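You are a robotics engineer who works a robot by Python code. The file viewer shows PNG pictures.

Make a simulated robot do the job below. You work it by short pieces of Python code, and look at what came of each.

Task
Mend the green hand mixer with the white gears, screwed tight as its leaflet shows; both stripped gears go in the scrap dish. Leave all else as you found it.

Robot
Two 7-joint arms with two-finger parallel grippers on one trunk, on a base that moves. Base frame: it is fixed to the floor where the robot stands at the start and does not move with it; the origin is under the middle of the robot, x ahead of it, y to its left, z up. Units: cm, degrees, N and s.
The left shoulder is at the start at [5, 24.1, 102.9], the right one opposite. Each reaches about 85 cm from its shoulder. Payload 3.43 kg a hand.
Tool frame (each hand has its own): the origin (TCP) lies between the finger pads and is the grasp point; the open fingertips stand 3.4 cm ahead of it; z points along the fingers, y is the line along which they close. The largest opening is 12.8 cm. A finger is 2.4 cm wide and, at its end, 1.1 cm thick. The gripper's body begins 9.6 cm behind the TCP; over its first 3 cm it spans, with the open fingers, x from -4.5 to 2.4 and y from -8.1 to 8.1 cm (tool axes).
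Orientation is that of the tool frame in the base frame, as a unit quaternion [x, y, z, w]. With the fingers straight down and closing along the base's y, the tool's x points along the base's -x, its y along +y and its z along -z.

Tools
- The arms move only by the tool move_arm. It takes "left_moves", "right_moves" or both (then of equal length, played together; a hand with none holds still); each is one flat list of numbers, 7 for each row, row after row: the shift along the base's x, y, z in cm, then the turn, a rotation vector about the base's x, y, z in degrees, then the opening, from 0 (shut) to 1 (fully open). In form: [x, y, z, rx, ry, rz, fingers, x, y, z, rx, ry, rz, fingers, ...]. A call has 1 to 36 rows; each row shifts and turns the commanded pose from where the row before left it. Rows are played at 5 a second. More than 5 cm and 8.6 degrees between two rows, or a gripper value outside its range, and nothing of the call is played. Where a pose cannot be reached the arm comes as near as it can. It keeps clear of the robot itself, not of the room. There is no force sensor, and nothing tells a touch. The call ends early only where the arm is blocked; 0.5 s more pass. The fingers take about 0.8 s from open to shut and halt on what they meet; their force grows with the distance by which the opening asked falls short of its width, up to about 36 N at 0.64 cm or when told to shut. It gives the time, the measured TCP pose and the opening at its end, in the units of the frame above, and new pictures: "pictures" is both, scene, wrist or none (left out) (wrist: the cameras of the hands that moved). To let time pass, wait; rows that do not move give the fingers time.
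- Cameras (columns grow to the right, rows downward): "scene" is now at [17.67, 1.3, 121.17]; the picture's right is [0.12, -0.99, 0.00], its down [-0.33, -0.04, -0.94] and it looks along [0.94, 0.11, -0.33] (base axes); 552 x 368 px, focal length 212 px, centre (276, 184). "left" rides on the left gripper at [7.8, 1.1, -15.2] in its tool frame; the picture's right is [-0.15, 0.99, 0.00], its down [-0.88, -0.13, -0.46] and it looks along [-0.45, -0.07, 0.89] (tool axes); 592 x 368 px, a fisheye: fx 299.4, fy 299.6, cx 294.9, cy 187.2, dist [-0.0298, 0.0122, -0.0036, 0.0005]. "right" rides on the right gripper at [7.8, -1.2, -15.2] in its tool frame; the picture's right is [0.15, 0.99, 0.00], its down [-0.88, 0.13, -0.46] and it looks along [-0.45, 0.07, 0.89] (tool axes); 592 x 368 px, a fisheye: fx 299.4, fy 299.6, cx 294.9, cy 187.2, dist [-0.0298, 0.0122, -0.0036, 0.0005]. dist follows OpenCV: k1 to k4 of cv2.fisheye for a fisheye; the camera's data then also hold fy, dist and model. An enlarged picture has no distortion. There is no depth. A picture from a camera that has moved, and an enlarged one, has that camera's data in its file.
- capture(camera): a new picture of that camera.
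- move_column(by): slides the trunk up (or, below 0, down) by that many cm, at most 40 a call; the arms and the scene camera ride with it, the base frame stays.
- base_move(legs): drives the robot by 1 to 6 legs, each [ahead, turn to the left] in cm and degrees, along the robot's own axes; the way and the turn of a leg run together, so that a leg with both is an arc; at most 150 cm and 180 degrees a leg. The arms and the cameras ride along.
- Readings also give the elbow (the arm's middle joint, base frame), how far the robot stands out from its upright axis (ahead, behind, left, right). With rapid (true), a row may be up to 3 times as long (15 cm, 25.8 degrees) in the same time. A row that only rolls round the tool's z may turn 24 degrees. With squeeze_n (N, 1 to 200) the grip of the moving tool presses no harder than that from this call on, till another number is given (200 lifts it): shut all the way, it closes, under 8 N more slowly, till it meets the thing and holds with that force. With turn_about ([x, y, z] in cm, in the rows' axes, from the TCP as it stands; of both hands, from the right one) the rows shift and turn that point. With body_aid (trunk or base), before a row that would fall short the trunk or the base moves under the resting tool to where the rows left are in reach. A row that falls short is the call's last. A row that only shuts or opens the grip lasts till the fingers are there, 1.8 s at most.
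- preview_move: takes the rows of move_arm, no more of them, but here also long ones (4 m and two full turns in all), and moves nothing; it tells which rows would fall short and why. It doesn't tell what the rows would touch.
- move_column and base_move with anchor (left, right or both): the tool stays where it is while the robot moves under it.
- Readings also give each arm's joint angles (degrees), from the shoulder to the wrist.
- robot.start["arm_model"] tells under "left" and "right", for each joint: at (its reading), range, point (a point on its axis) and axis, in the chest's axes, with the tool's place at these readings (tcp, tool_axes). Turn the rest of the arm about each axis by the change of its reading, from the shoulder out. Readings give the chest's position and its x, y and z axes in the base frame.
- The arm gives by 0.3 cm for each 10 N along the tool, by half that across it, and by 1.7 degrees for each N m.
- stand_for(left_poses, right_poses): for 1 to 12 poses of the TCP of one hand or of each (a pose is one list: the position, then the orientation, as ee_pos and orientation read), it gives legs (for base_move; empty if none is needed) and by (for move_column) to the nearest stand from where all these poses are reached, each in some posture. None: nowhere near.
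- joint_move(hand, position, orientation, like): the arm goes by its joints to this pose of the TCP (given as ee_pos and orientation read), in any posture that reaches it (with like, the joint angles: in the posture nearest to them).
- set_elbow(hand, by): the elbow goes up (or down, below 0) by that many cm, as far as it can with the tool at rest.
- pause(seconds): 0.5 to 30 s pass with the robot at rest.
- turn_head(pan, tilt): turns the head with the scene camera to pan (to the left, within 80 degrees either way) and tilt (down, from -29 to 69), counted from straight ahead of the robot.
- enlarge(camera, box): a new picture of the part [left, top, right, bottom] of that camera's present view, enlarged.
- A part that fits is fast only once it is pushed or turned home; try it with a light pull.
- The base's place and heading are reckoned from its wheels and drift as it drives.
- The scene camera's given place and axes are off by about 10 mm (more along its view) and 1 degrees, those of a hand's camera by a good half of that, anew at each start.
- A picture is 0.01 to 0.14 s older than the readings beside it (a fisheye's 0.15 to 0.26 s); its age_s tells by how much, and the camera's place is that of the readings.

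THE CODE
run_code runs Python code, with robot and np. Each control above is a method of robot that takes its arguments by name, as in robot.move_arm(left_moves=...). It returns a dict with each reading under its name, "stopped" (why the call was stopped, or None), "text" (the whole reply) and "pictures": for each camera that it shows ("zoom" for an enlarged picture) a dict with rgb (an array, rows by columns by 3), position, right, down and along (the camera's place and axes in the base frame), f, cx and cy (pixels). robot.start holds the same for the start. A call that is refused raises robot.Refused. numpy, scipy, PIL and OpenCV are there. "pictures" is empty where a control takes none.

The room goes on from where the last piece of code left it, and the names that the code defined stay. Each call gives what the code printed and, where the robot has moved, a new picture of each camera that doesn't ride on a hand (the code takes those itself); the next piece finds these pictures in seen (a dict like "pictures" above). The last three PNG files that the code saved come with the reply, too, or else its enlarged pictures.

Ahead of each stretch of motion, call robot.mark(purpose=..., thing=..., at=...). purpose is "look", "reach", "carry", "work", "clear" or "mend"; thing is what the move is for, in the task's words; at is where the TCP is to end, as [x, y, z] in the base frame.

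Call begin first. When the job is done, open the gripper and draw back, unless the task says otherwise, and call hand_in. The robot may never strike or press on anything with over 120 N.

Request:
begin()

```text
The code runs in /workdir/runs/start0.
time_s: 0.0
left_ee_pos: [44.61, 38.9, 104.02]
left_orientation: [0.0, 1.0, 0.0, 0.001]
left_finger_gap: 12.8
left_joint angles: [-24.9, 133.6, 35.4, 81.0, 128.1, -97.8, 16.5]
left_elbow: [15.93, 45.88, 122.16]
right_ee_pos: [43.69, -5.04, 104.07]
right_orientation: [0.0, 1.0, 0.0, 0.0]
right_finger_gap: 12.8
right_joint angles: [118.1, 15.8, -83.4, 78.6, -65.1, 108.3, -111.6]
right_elbow: [31.78, -31.06, 117.52]
trunk travel left (down, up): [-20.0, 20.1]
robot x, y, heading: [0.11, -0.12, -0.0]
stands out: [49.1, 28.0, 52.9, 37.0]
chest position: [-0.04, 0.04, 102.79]
chest axes: [[1.0, 0.0, 0.0], [0.0, 1.0, 0.0], [0.0, 0.0, 1.0]]
head pan, tilt: [6.9, 19.1]
at 0 s; pictures: scene
```

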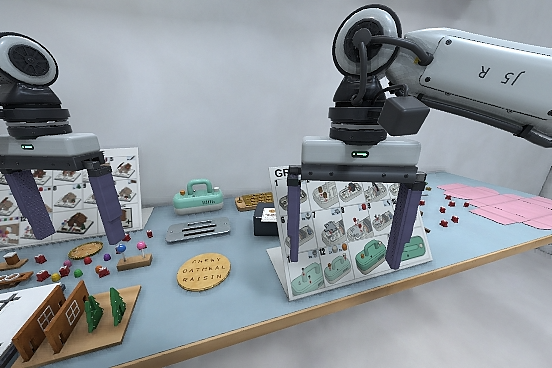

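```python
from PIL import Image
import pprint
s=robot.start
print({k:(v if k not in('pictures','arm_model','text') else '') for k,v in s.items()})
pprint.pprint(s['arm_model'])
def save(p,name,scale=1):
    im=Image.fromarray(p['rgb'])
    if scale!=1: im=im.resize((int(im.width*scale),int(im.height*scale)),Image.LANCZOS)
    im.save(name)
r=robot.capture(camera='scene'); p=r['pictures']['scene']; print({k:v for k,v in p.items() if k!='rgb'})
save(p,'scene.png',2)
r=robot.capture(camera='left'); p=r['pictures']['left']; print({k:v for k,v in p.items() if k!='rgb'})
save(p,'l.png',2)
r=robot.capture(camera='right'); p=r['pictures']['right']; print({k:v for k,v in p.items() if k!='rgb'})
save(p,'r.png',2)
```

```text
{'stopped': None, 'text': '', 'time_s': 0.0, 'left_ee_pos': [44.61, 38.9, 104.02], 'left_orientation': [0.0, 1.0, 0.0, 0.001], 'left_finger_gap': 12.8, 'left_joint angles': [-24.9, 133.6, 35.4, 81.0, 128.1, -97.8, 16.5], 'left_elbow': [15.93, 45.88, 122.16], 'right_ee_pos': [43.69, -5.04, 104.07], 'right_orientation': [0.0, 1.0, 0.0, 0.0], 'right_finger_gap': 12.8, 'right_joint angles': [118.1, 15.8, -83.4, 78.6, -65.1, 108.3, -111.6], 'right_elbow': [31.78, -31.06, 117.52], 'trunk travel left (down, up)': [-20.0, 20.1], 'robot x, y, heading': [0.11, -0.12, -0.0], 'stands out': [49.1, 28.0, 52.9, 37.0], 'chest position': [-0.04, 0.04, 102.79], 'chest axes': [[1.0, 0.0, 0.0], [0.0, 1.0, 0.0], [0.0, 0.0, 1.0]], 'head pan, tilt': [6.9, 19.1], 'pictures': '', 'arm_model': ''}
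{'left': {'at': [-24.89, 133.59, 35.38, 80.98, 128.12, -97.75, 16.47],
          'axis': [[0.0, -1.0, 0.0],
                   [0.9072, 0.0, -0.4208],
                   [-0.2901, -0.7243, -0.6254],
                   [0.2768, 0.5621, -0.7794],
                   [-0.9502, 0.2808, -0.135],
                   [-0.2833, -0.959, -0.0002],
                   [-0.0001, -0.0001, 1.0]],
          'point': [[5.0, 17.68, 0.0],
                    [5.0, 24.12, 0.0],
                    [7.7, 30.85, 5.82],
                    [15.83, 45.77, 19.46],
                    [25.23, 44.63, 21.98],
                    [44.62, 38.9, 24.74],
                    [44.62, 38.9, 19.24]],
          'range': [[-66.0, 170.0],
                    [-23.0, 147.0],
                    [-147.0, 147.0],
                    [2.0, 144.0],
                    [-164.0, 164.0],
                    [-115.0, 115.0],
                    [-172.0, 172.0]],
          'slides': [False, False, False, False, False, False, False],
          'tcp': [44.62, 38.91, 1.14],
          'tool_axes': [[-1.0, -0.0002, -0.0001],
                        [-0.0002, 1.0, 0.0001],
                        [0.0001, 0.0001, -1.0]]},
 'right': {'at': [118.13, 15.84, -83.44, 78.58, -65.13, 108.3, -111.6],
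           'axis': [[0.0, -1.0, 0.0],
                    [0.4715, 0.0, -0.8819],
                    [0.8484, -0.273, 0.4536],
                    [-0.4959, -0.1099, 0.8614],
                    [0.3496, 0.8827, 0.3139],
                    [-0.9297, 0.3682, 0.0],
                    [0.0, 0.0, -1.0]],
           'point': [[5.0, -17.67, 0.0],
                     [5.0, -24.11, 0.0],
                     [12.89, -26.65, 4.22],
                     [31.67, -30.67, 14.52],
                     [36.62, -23.11, 18.33],
                     [43.75, -5.1, 24.73],
                     [43.75, -5.1, 19.23]],
           'range': [[-66.0, 170.0],
                     [-23.0, 147.0],
                     [-147.0, 147.0],
                     [2.0, 144.0],
                     [-164.0, 164.0],
                     [-115.0, 115.0],
                     [-172.0, 172.0]],
           'slides': [False, False, False, False, False, False, False],
           'tcp': [43.75, -5.1, 1.13],
           'tool_axes': [[-1.0, 0.0001, 0.0],
                         [0.0001, 1.0, 0.0],
                         [0.0, 0.0, -1.0]]}}
{'position': array([ 17.67,   1.3 , 121.17]), 'right': array([ 0.1205, -0.9927,  0.    ]), 'down': array([-0.3251, -0.0395, -0.9448]), 'along': array([ 0.938 ,  0.1139, -0.3275]), 'f': 212.0, 'cx': 276.0, 'cy': 184.0, 'age_s': 0.035}
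{'position': array([ 36.83,  40.1 , 119.15]), 'right': array([1.476e-01, 9.890e-01, 7.000e-04]), 'down': array([ 0.8798, -0.1316,  0.4567]), 'along': array([ 0.4518, -0.0667, -0.8896]), 'f': 299.4, 'cx': 294.9, 'cy': 187.2, 'fy': 299.6, 'dist': array([-0.0298,  0.0122, -0.0036,  0.0005]), 'model': 'fisheye', 'age_s': 0.172}
{'position': array([ 35.96,  -6.3 , 119.16]), 'right': array([-0.1465,  0.9892, -0.    ]), 'down': array([0.8811, 0.1306, 0.4545]), 'along': array([ 0.4496,  0.0666, -0.8907]), 'f': 299.4, 'cx': 294.9, 'cy': 187.2, 'fy': 299.6, 'dist': array([-0.0298,  0.0122, -0.0036,  0.0005]), 'model': 'fisheye', 'age_s': 0.193}
at 0 s; pictures: scene.png, l.png, r.png
```

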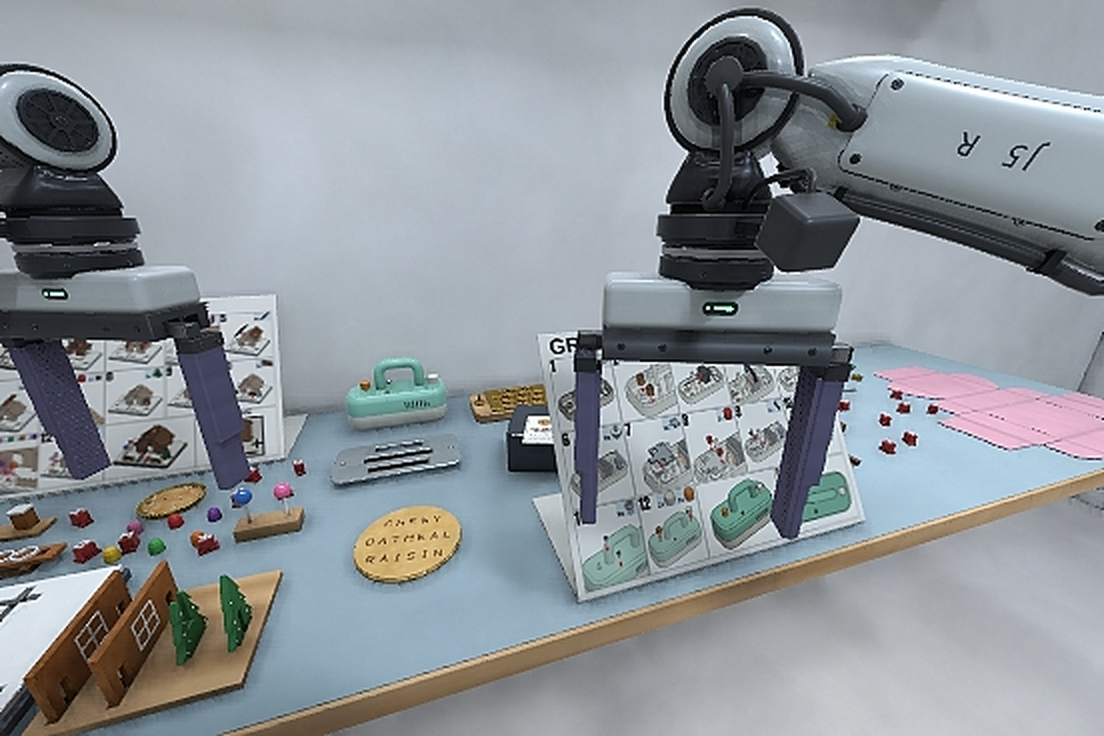

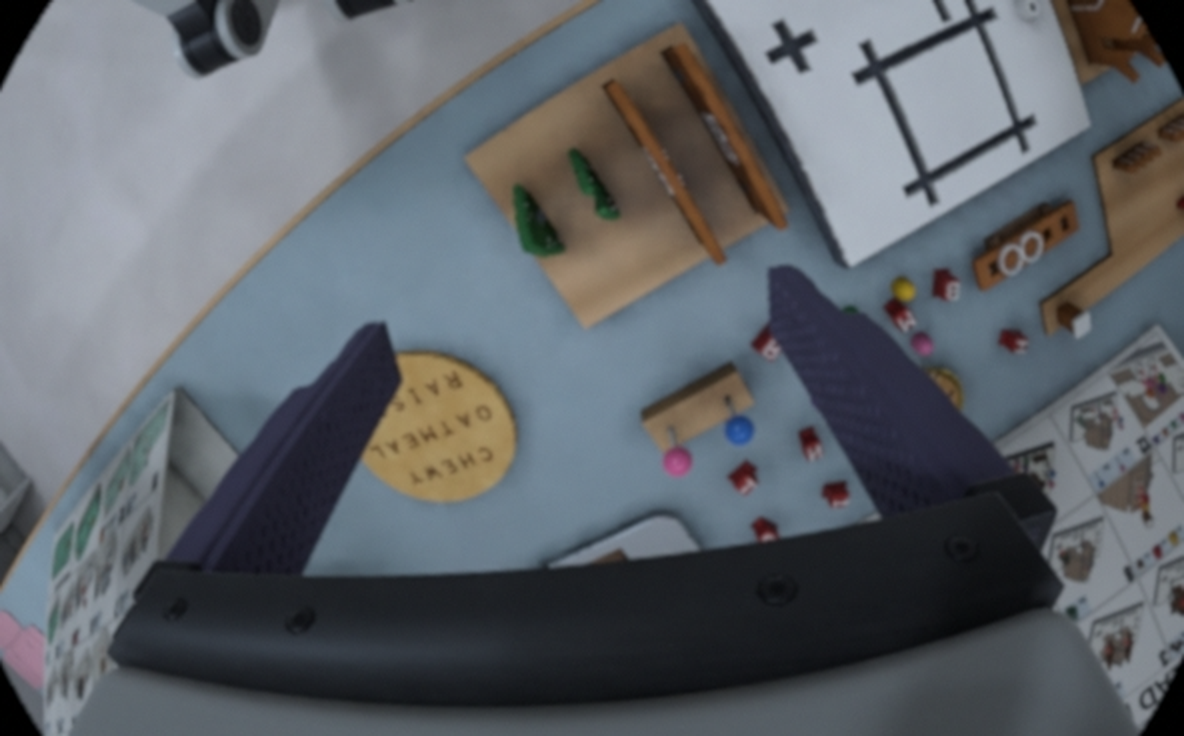

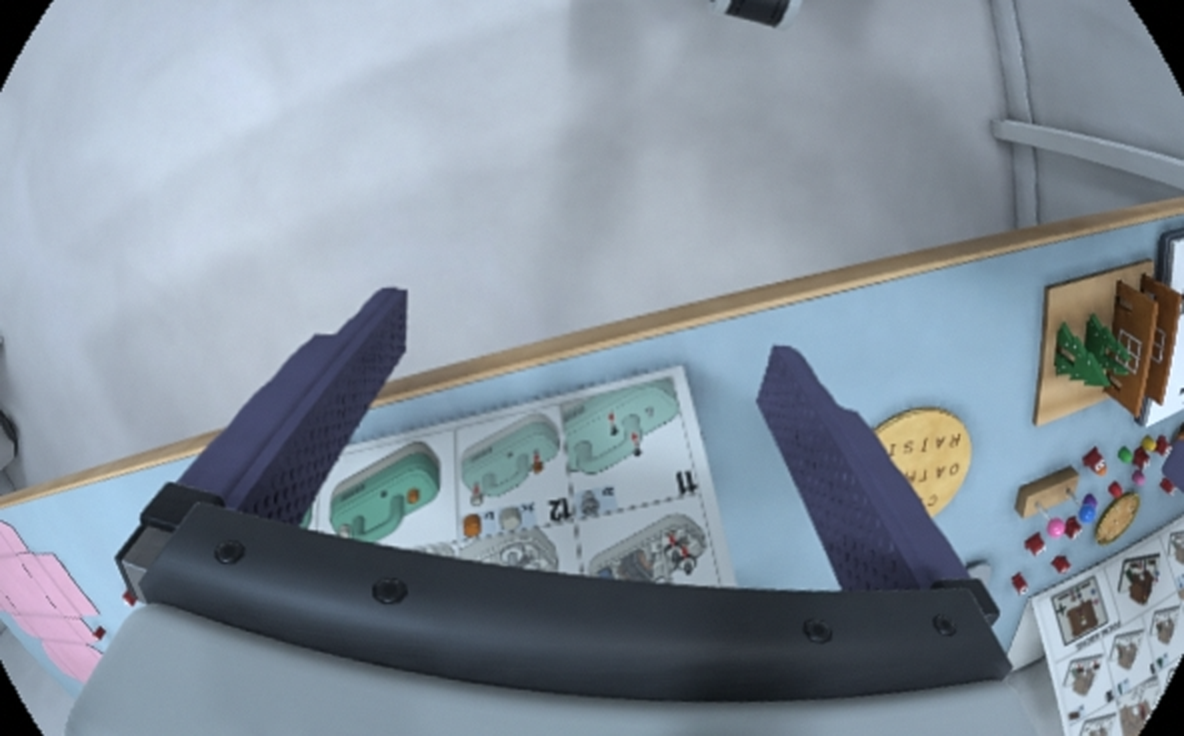

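```python
def zoom(cam,box,name=None,scale=1):
    r=robot.enlarge(camera=cam,box=list(box)); p=r['pictures']['zoom']
    if name: save(p,name,scale)
    return p
p=zoom('scene',[260,160,440,310],'a.png'); print(p['rgb'].shape,{k:v for k,v in p.items() if k!='rgb'})
p=zoom('scene',[155,165,285,255],'b.png')
p=zoom('scene',[400,150,552,250],'c.png')
```

```text
(368, 552, 3) {'position': array([ 17.67,   1.3 , 121.17]), 'right': array([ 0.1205, -0.9927,  0.    ]), 'down': array([-0.3251, -0.0395, -0.9448]), 'along': array([ 0.938 ,  0.1139, -0.3275]), 'f': 520.2, 'cx': 94.5, 'cy': 58.9, 'age_s': 0.035}
at 0 s; pictures: a.png, b.png, c.png
```

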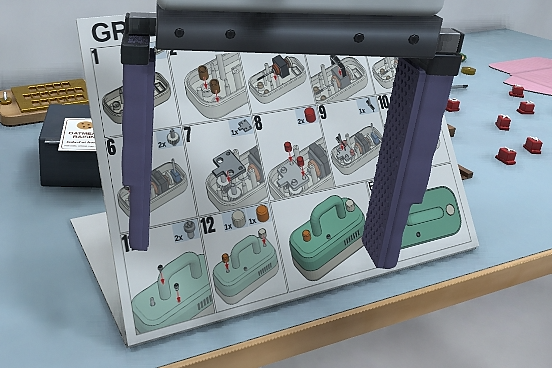

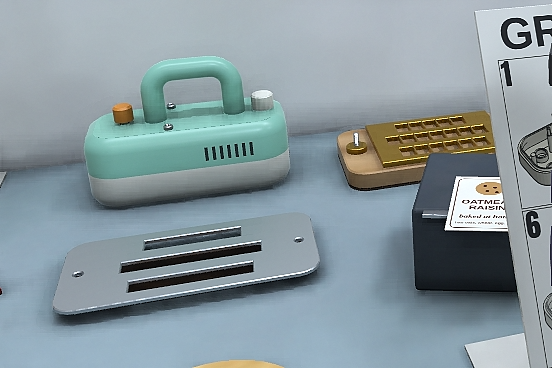

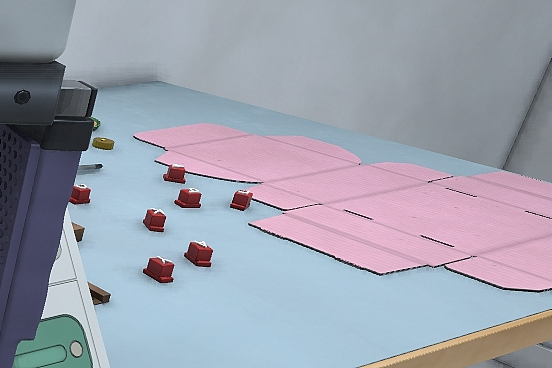

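```python
p=zoom('scene',[272,168,362,228],'a.png',2)
p=zoom('scene',[275,205,365,265],'b.png',2)
p=zoom('scene',[285,240,375,300],'c.png',2)
```

```text
at 0 s; pictures: a.png, b.png, c.png
```

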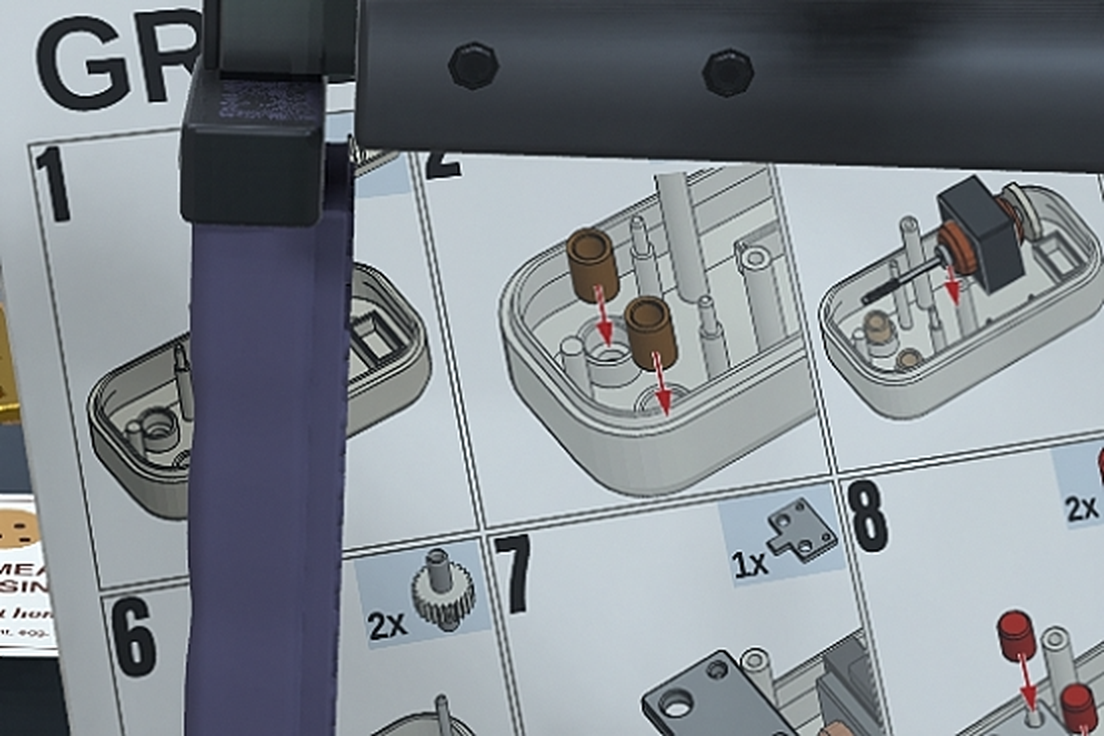

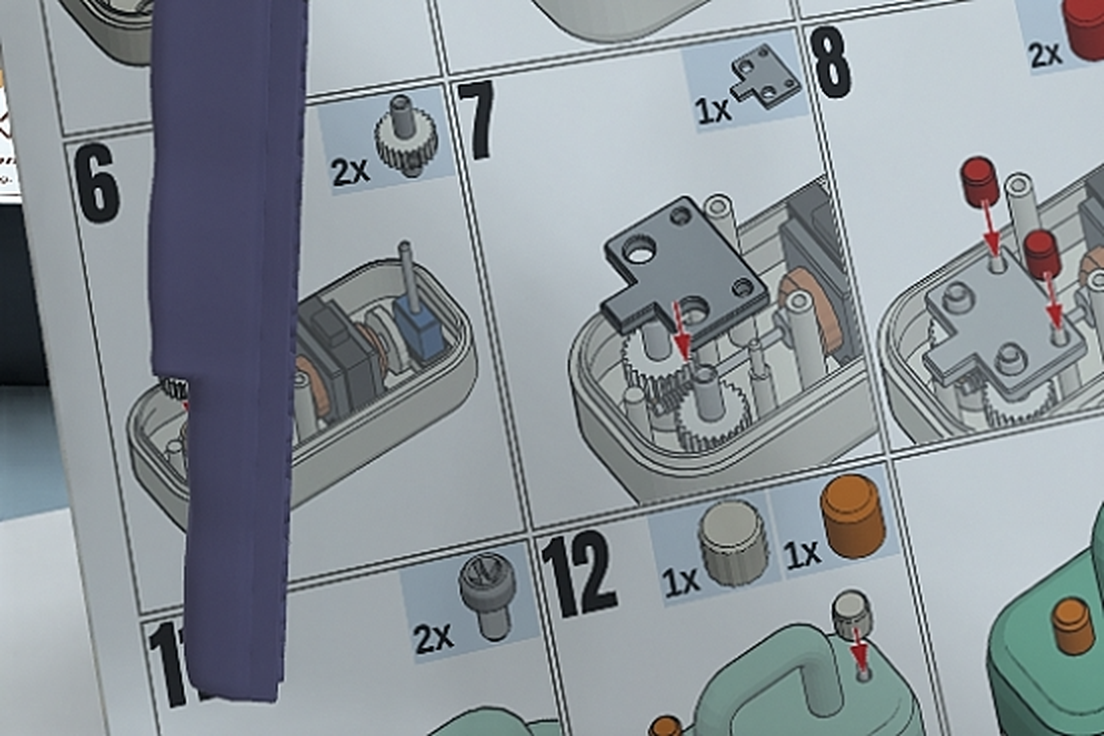

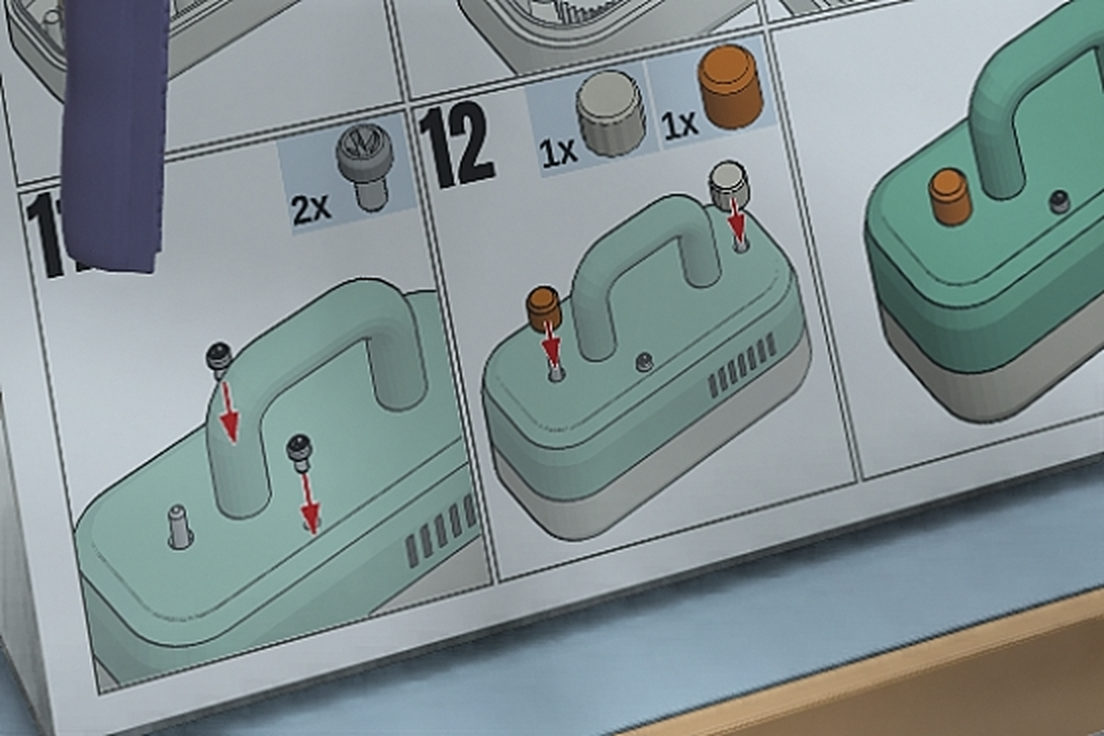

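```python
p=zoom('scene',[335,172,425,232],'a.png',2)
p=zoom('scene',[345,200,435,260],'b.png',2)
p=zoom('scene',[350,225,440,285],'c.png',2)
```

```text
at 0 s; pictures: a.png, b.png, c.png
```

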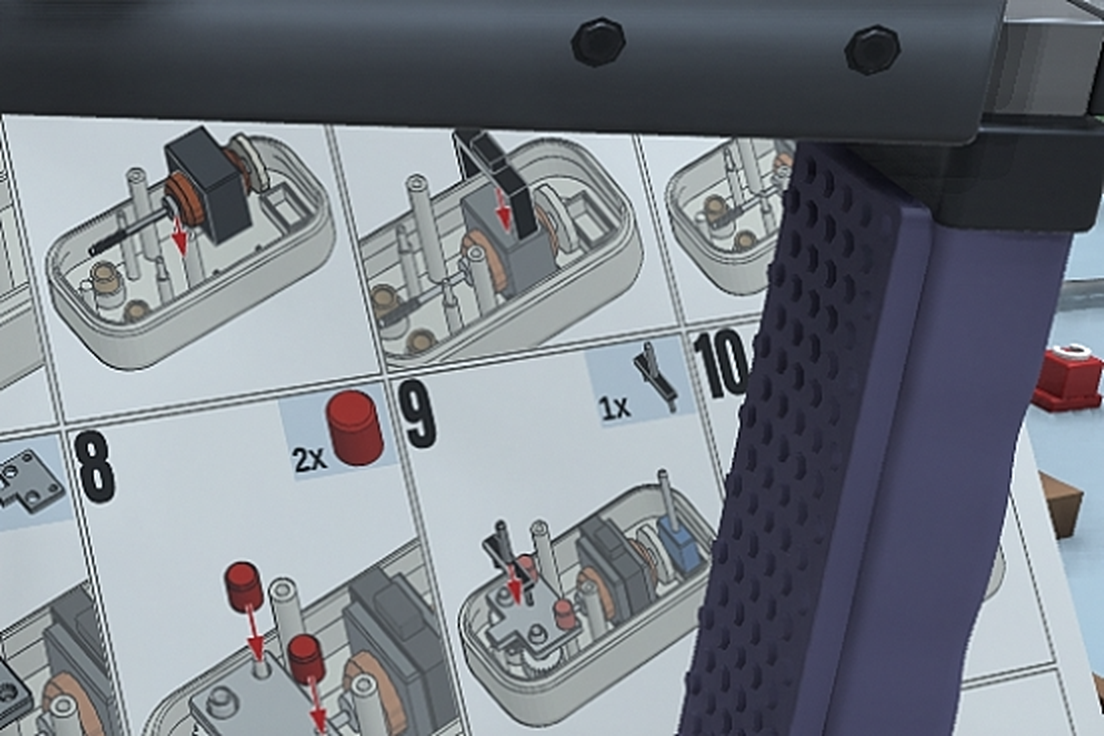

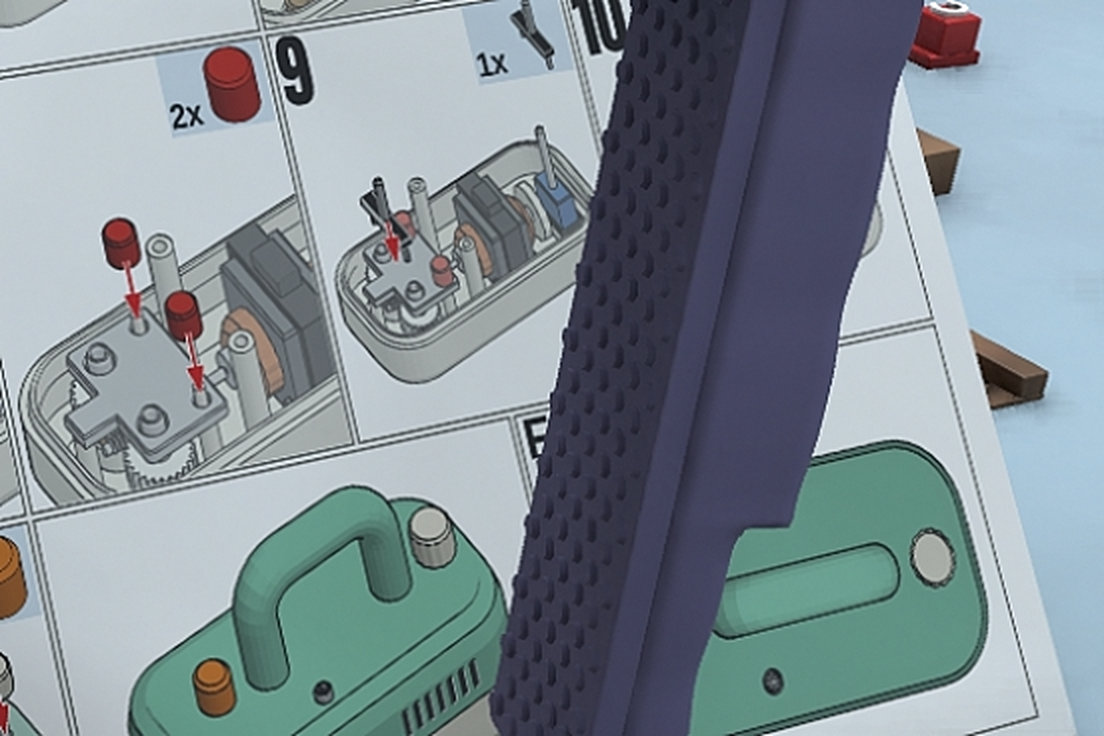

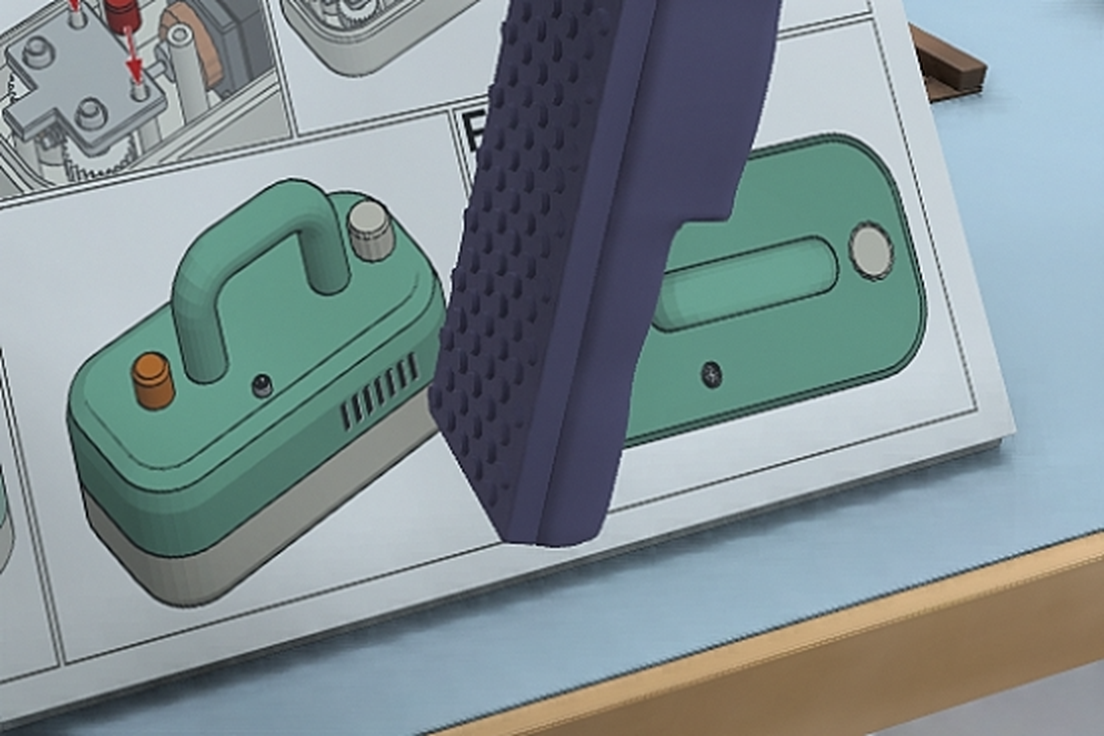

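```python
import cv2
from scipy.spatial.transform import Rotation as Rot
def ray(p,u,v):
    if p.get('model')=='fisheye':
        K=np.array([[p['f'],0,p['cx']],[0,p['fy'],p['cy']],[0,0,1.]])
        xy=cv2.fisheye.undistortPoints(np.array([[[u,v]]],float),K,np.array(p['dist'],float))[0,0]
    else:
        xy=np.array([(u-p['cx'])/p['f'],(v-p['cy'])/p.get('fy',p['f'])])
    d=np.array(p['along'])+xy[0]*np.array(p['right'])+xy[1]*np.array(p['down'])
    return np.array(p['position'],float),d/np.linalg.norm(d)
def onz(p,u,v,z):
    o,d=ray(p,u,v); return o+d*(z-o[2])/d[2]
def proj(p,X):
    X=np.atleast_2d(np.array(X,float))-np.array(p['position'])
    c=np.stack([X@p['right'],X@p['down'],X@p['along']],1)
    if p.get('model')=='fisheye':
        K=np.array([[p['f'],0,p['cx']],[0,p['fy'],p['cy']],[0,0,1.]])
        return cv2.fisheye.projectPoints(c[None],np.zeros(3),np.zeros(3),K,np.array(p['dist'],float))[0][0]
    return np.stack([p['cx']+p['f']*c[:,0]/c[:,2],p['cy']+p.get('fy',p['f'])*c[:,1]/c[:,2]],1)
def tri(obs):
    A=np.zeros((3,3));b=np.zeros(3);R=[]
    for p,u,v in obs:
        o,d=ray(p,u,v);M=np.eye(3)-np.outer(d,d);A+=M;b+=M@o;R.append((o,d))
    X=np.linalg.solve(A,b)
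    return X,[round(float(np.linalg.norm(np.cross(X-o,d))),2) for o,d in R]
S0=robot.capture(camera='scene')['pictures']['scene']
L0=robot.capture(camera='left')['pictures']['left']
R0=robot.capture(camera='right')['pictures']['right']
# board corner near trees, cookie centre, leaflet corner
print(tri([(S0,141,286),(L0,294,163),(R0,517,211)]))
print(tri([(S0,123,341),(L0,233,79),(R0,523,144)]))
print(tri([(S0,290,300),(L0,88,194),(R0,341,183)]))
robot.mark(purpose='look',thing='the white gears, screwdriver and scrap dish',at=[44.6,38.9,104])
r=robot.turn_head(pan=65,tilt=25)
S1=r['pictures']['scene']; save(S1,'a.png',2)
```

```text
(array([52.82088742, 37.65773512, 82.07361301]), [0.08, 0.72, 0.66])
(array([40.52942241, 31.81863653, 82.38464949]), [0.32, 0.96, 0.74])
(array([52.07604134,  2.5167565 , 83.03649316]), [0.21, 0.72, 0.52])
at 2 s; pictures: scene, a.png
```

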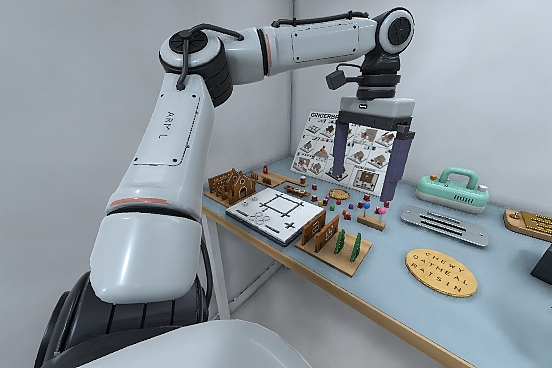

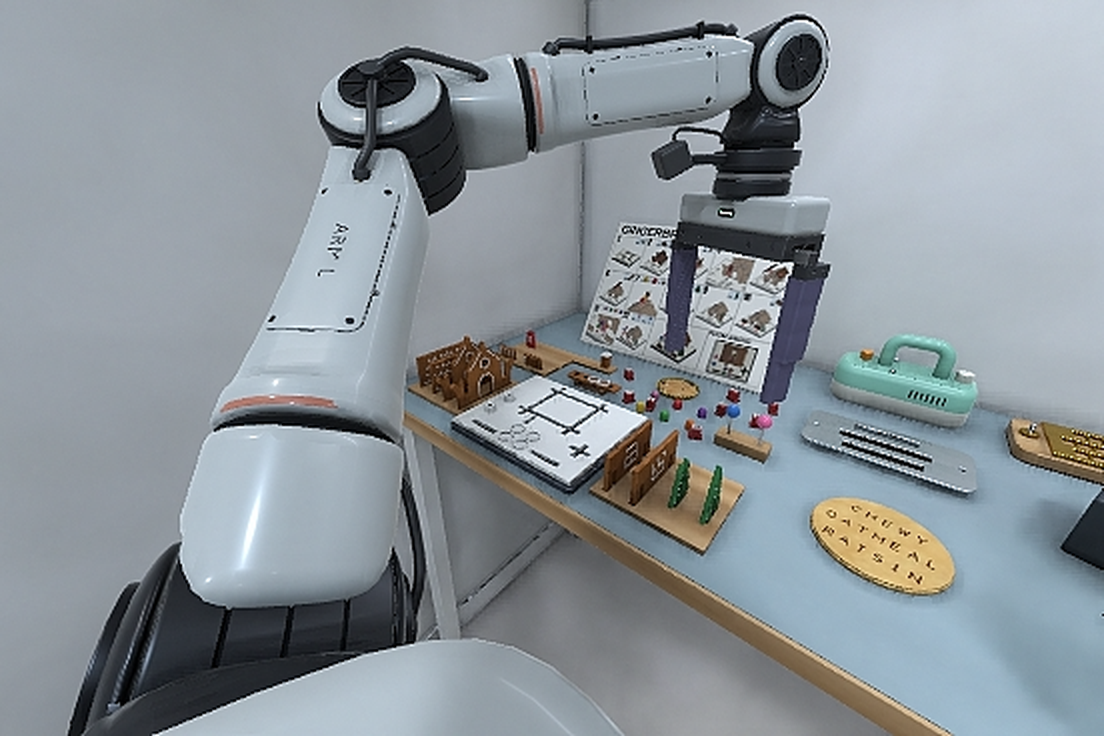

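```python
r=robot.turn_head(pan=-60,tilt=25)
S2=r['pictures']['scene']; save(S2,'a.png',2)
```

```text
at 4 s; pictures: scene, a.png
```

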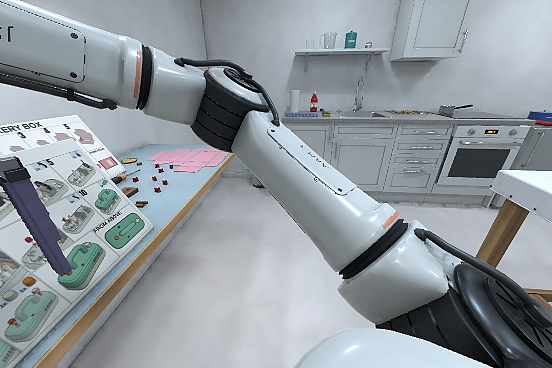

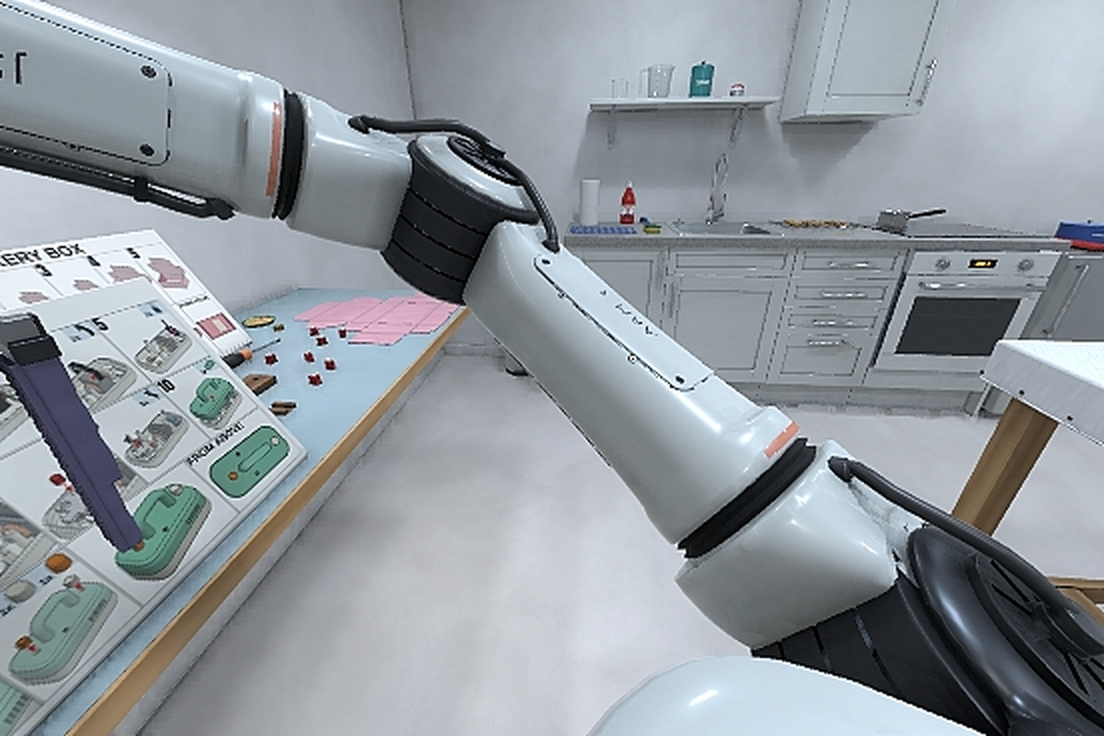

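```python
p=zoom('scene',[95,140,185,215],'a.png',2)
p=zoom('scene',[30,130,160,260],'b.png',2)
p=zoom('scene',[440,100,552,230],'c.png',2)
```

```text
at 4 s; pictures: a.png, b.png, c.png
```

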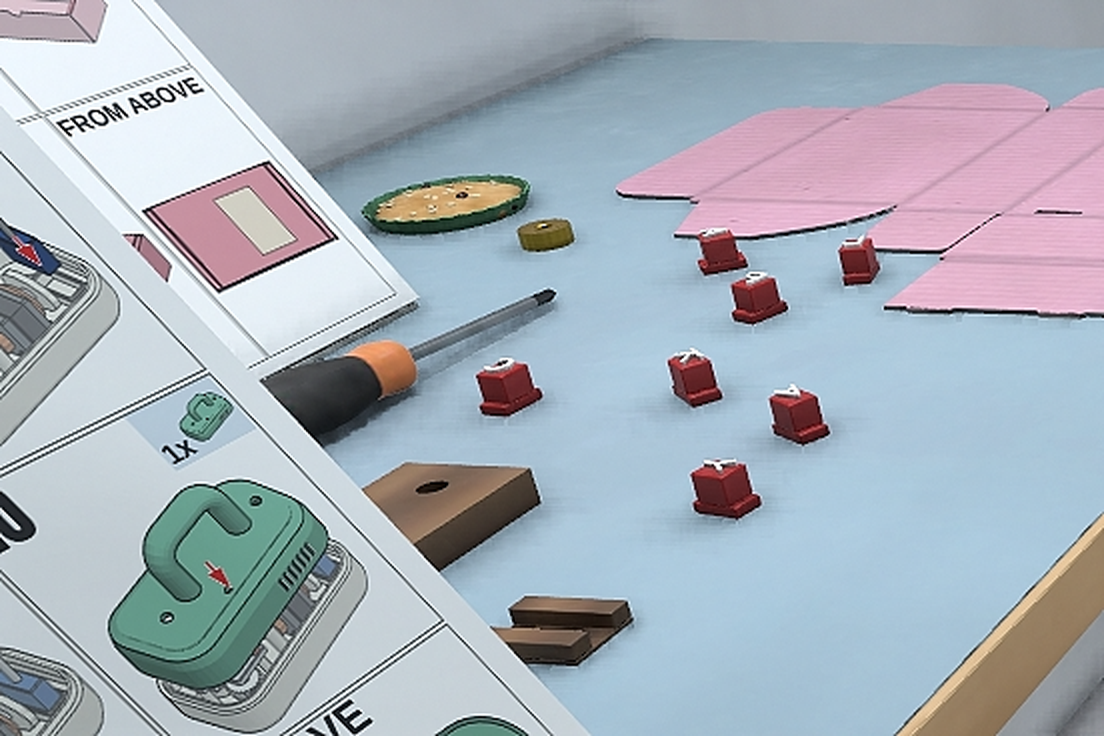

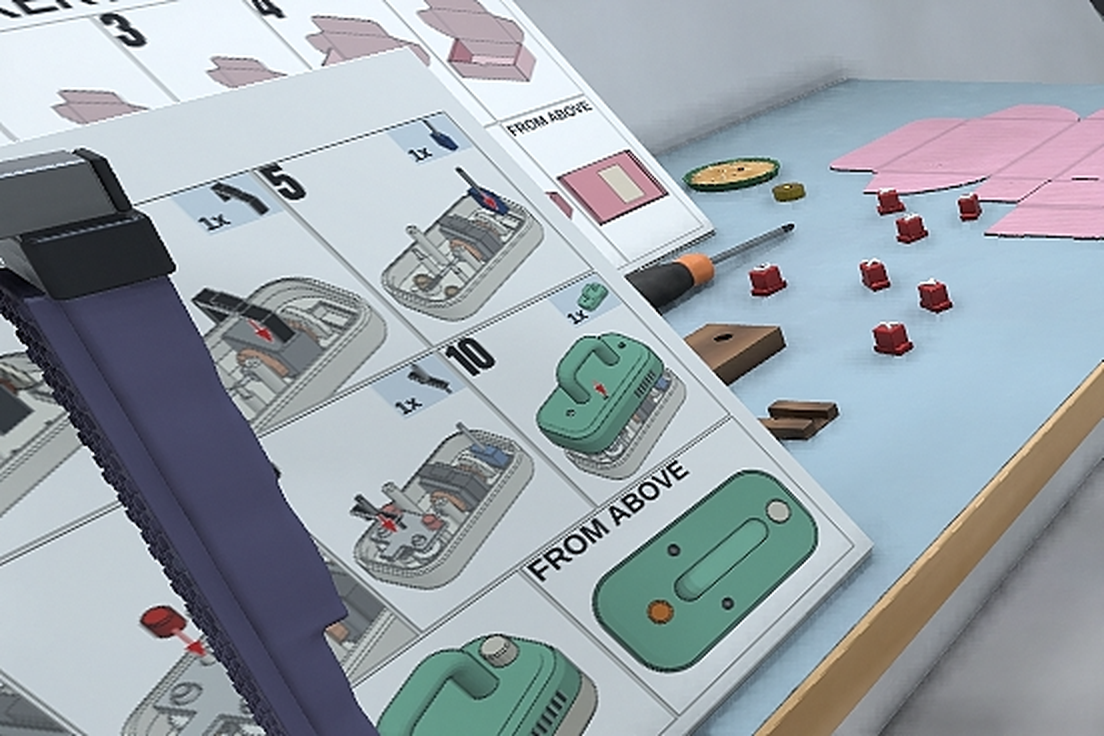

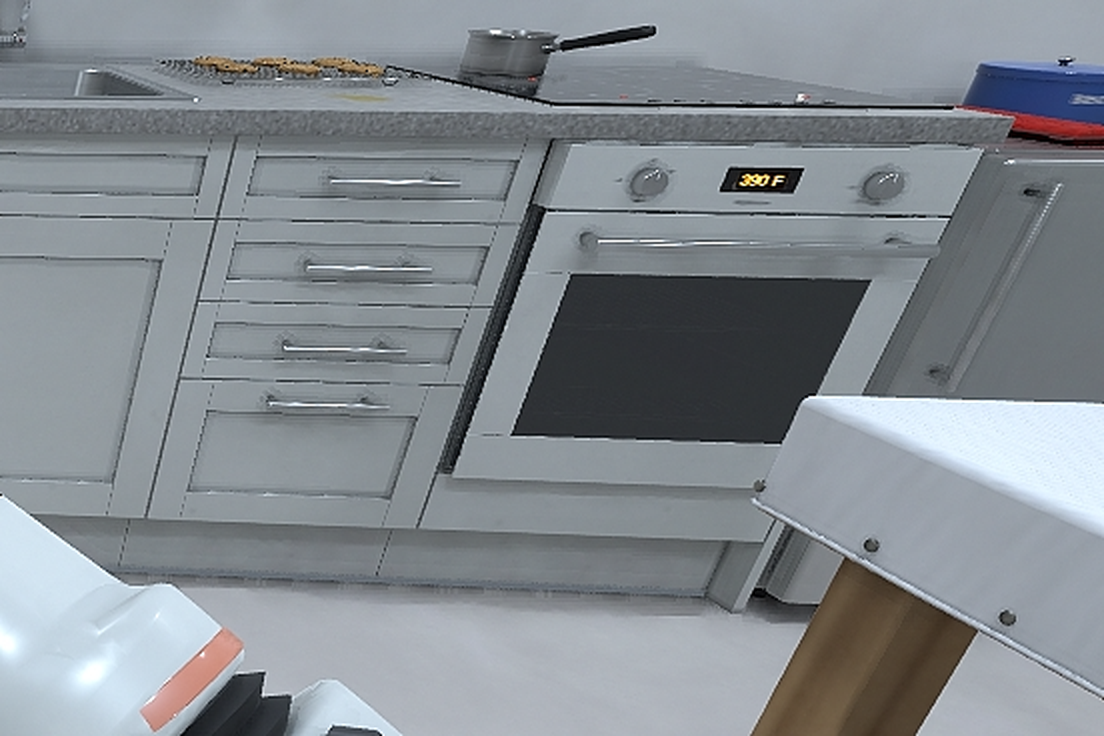

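```python
zt=81.5
np.set_printoptions(precision=2,suppress=True)
for n,(p,u,v) in dict(edge1=(S0,112,367),edge2=(S0,551,235),edge3=(S0,300,311),back1=(S0,150,209),back2=(S0,230,198),corner=(S0,441,171),
   mixL=(S0,176,216),mixR=(S0,222,209),leafL=(S0,290,301),leafR=(S0,432,260),leafback=(S0,266,249),cookie=(S0,203,271),plateL=(S0,166,243),plateR=(S0,230,230),
   box=(S0,254,236),drv=(S2,139,169),drv2=(S2,118,183),blk=(S2,135,189),blk2=(S2,142,205),e4=(S2,233,155),e5=(S2,35,366),lc=(S1,200,205),lc2=(S1,292,156),e6=(S1,470,366)).items():
    print(n,onz(p,u,v,zt))
print(onz(S2,500,171,80),onz(S2,551,172,80))
```

```text
edge1 [37.25 30.72 81.5 ]
edge2 [ 90.33 -83.31  81.5 ]
edge3 [51.28  0.32 81.5 ]
back1 [92.51 64.5  81.5 ]
back2 [108.26  34.54  81.5 ]
corner [172.44 -95.28  81.5 ]
mixL [87.89 49.92 81.5 ]
mixR [96.21 34.03 81.5 ]
leafL [53.49  2.54 81.5 ]
leafR [ 71.86 -36.26  81.5 ]
leafback [71.19 10.85 81.5 ]
cookie [60.   25.68 81.5 ]
plateL [70.41 42.82 81.5 ]
plateR [80.35 25.19 81.5 ]
box [77.66 16.   81.5 ]
drv [123.11 -61.54  81.5 ]
drv2 [113.86 -47.23  81.5 ]
blk [101.43 -47.63  81.5 ]
blk2 [ 86.16 -41.66  81.5 ]
e4 [  97.53 -103.93   81.5 ]
e5 [52.68 -5.98 81.5 ]
lc [14.56 80.02 81.5 ]
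lc2 [ 72.08 116.67  81.5 ]
e6 [45.51 12.99 81.5 ]
[ -36.53 -155.23   80.  ] [ -58.57 -166.39   80.  ]
at 4 s; pictures: none, as the robot has not moved
```

```python
robot.mark(purpose='look',thing='the white gears and scrap dish behind the leaflet',at=[43.7,-5,123])
r=robot.move_column(by=19.5); print(r['text'])
r=robot.turn_head(pan=-10,tilt=38)
S3=r['pictures']['scene']; save(S3,'a.png',2)
```

```text
time_s: 7.1
left_ee_pos: [44.65, 38.92, 123.42]
left_orientation: [0.0, 1.0, 0.0, 0.001]
left_finger_gap: 12.8
left_joint angles: [-24.9, 133.6, 35.4, 81.0, 128.1, -97.7, 16.5]
left_elbow: [15.75, 45.62, 141.79]
right_ee_pos: [43.8, -5.14, 123.5]
right_orientation: [0.0, 1.0, 0.0, 0.0]
right_finger_gap: 12.8
right_joint angles: [118.1, 15.9, -83.4, 78.6, -65.1, 108.3, -111.6]
right_elbow: [31.56, -30.76, 136.48]
trunk travel left (down, up): [-39.5, 0.6]
robot x, y, heading: [0.11, -0.12, -0.0]
stands out: [49.1, 28.0, 52.8, 37.1]
chest position: [0.04, -0.01, 122.26]
chest axes: [[1.0, 0.0, -0.0001], [0.0, 1.0, 0.0], [0.0001, 0.0, 1.0]]
head pan, tilt: [-59.9, 25.0]
at 9 s; pictures: scene, a.png
```

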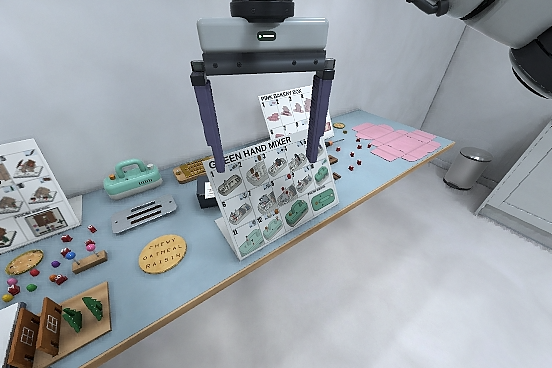

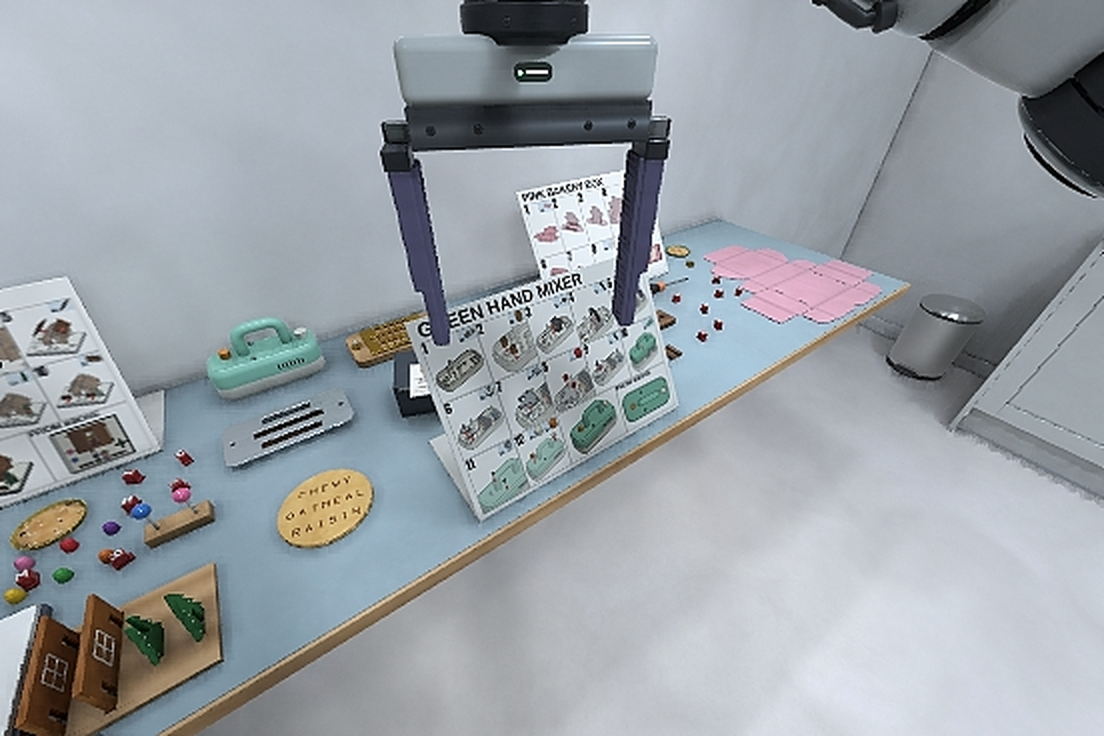

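```python
p=zoom('scene',[205,145,295,205],'a.png',2)
p=zoom('scene',[215,185,290,235],'b.png',2)
p=zoom('scene',[270,140,345,200],'c.png',2)
```

```text
at 9 s; pictures: a.png, b.png, c.png
```

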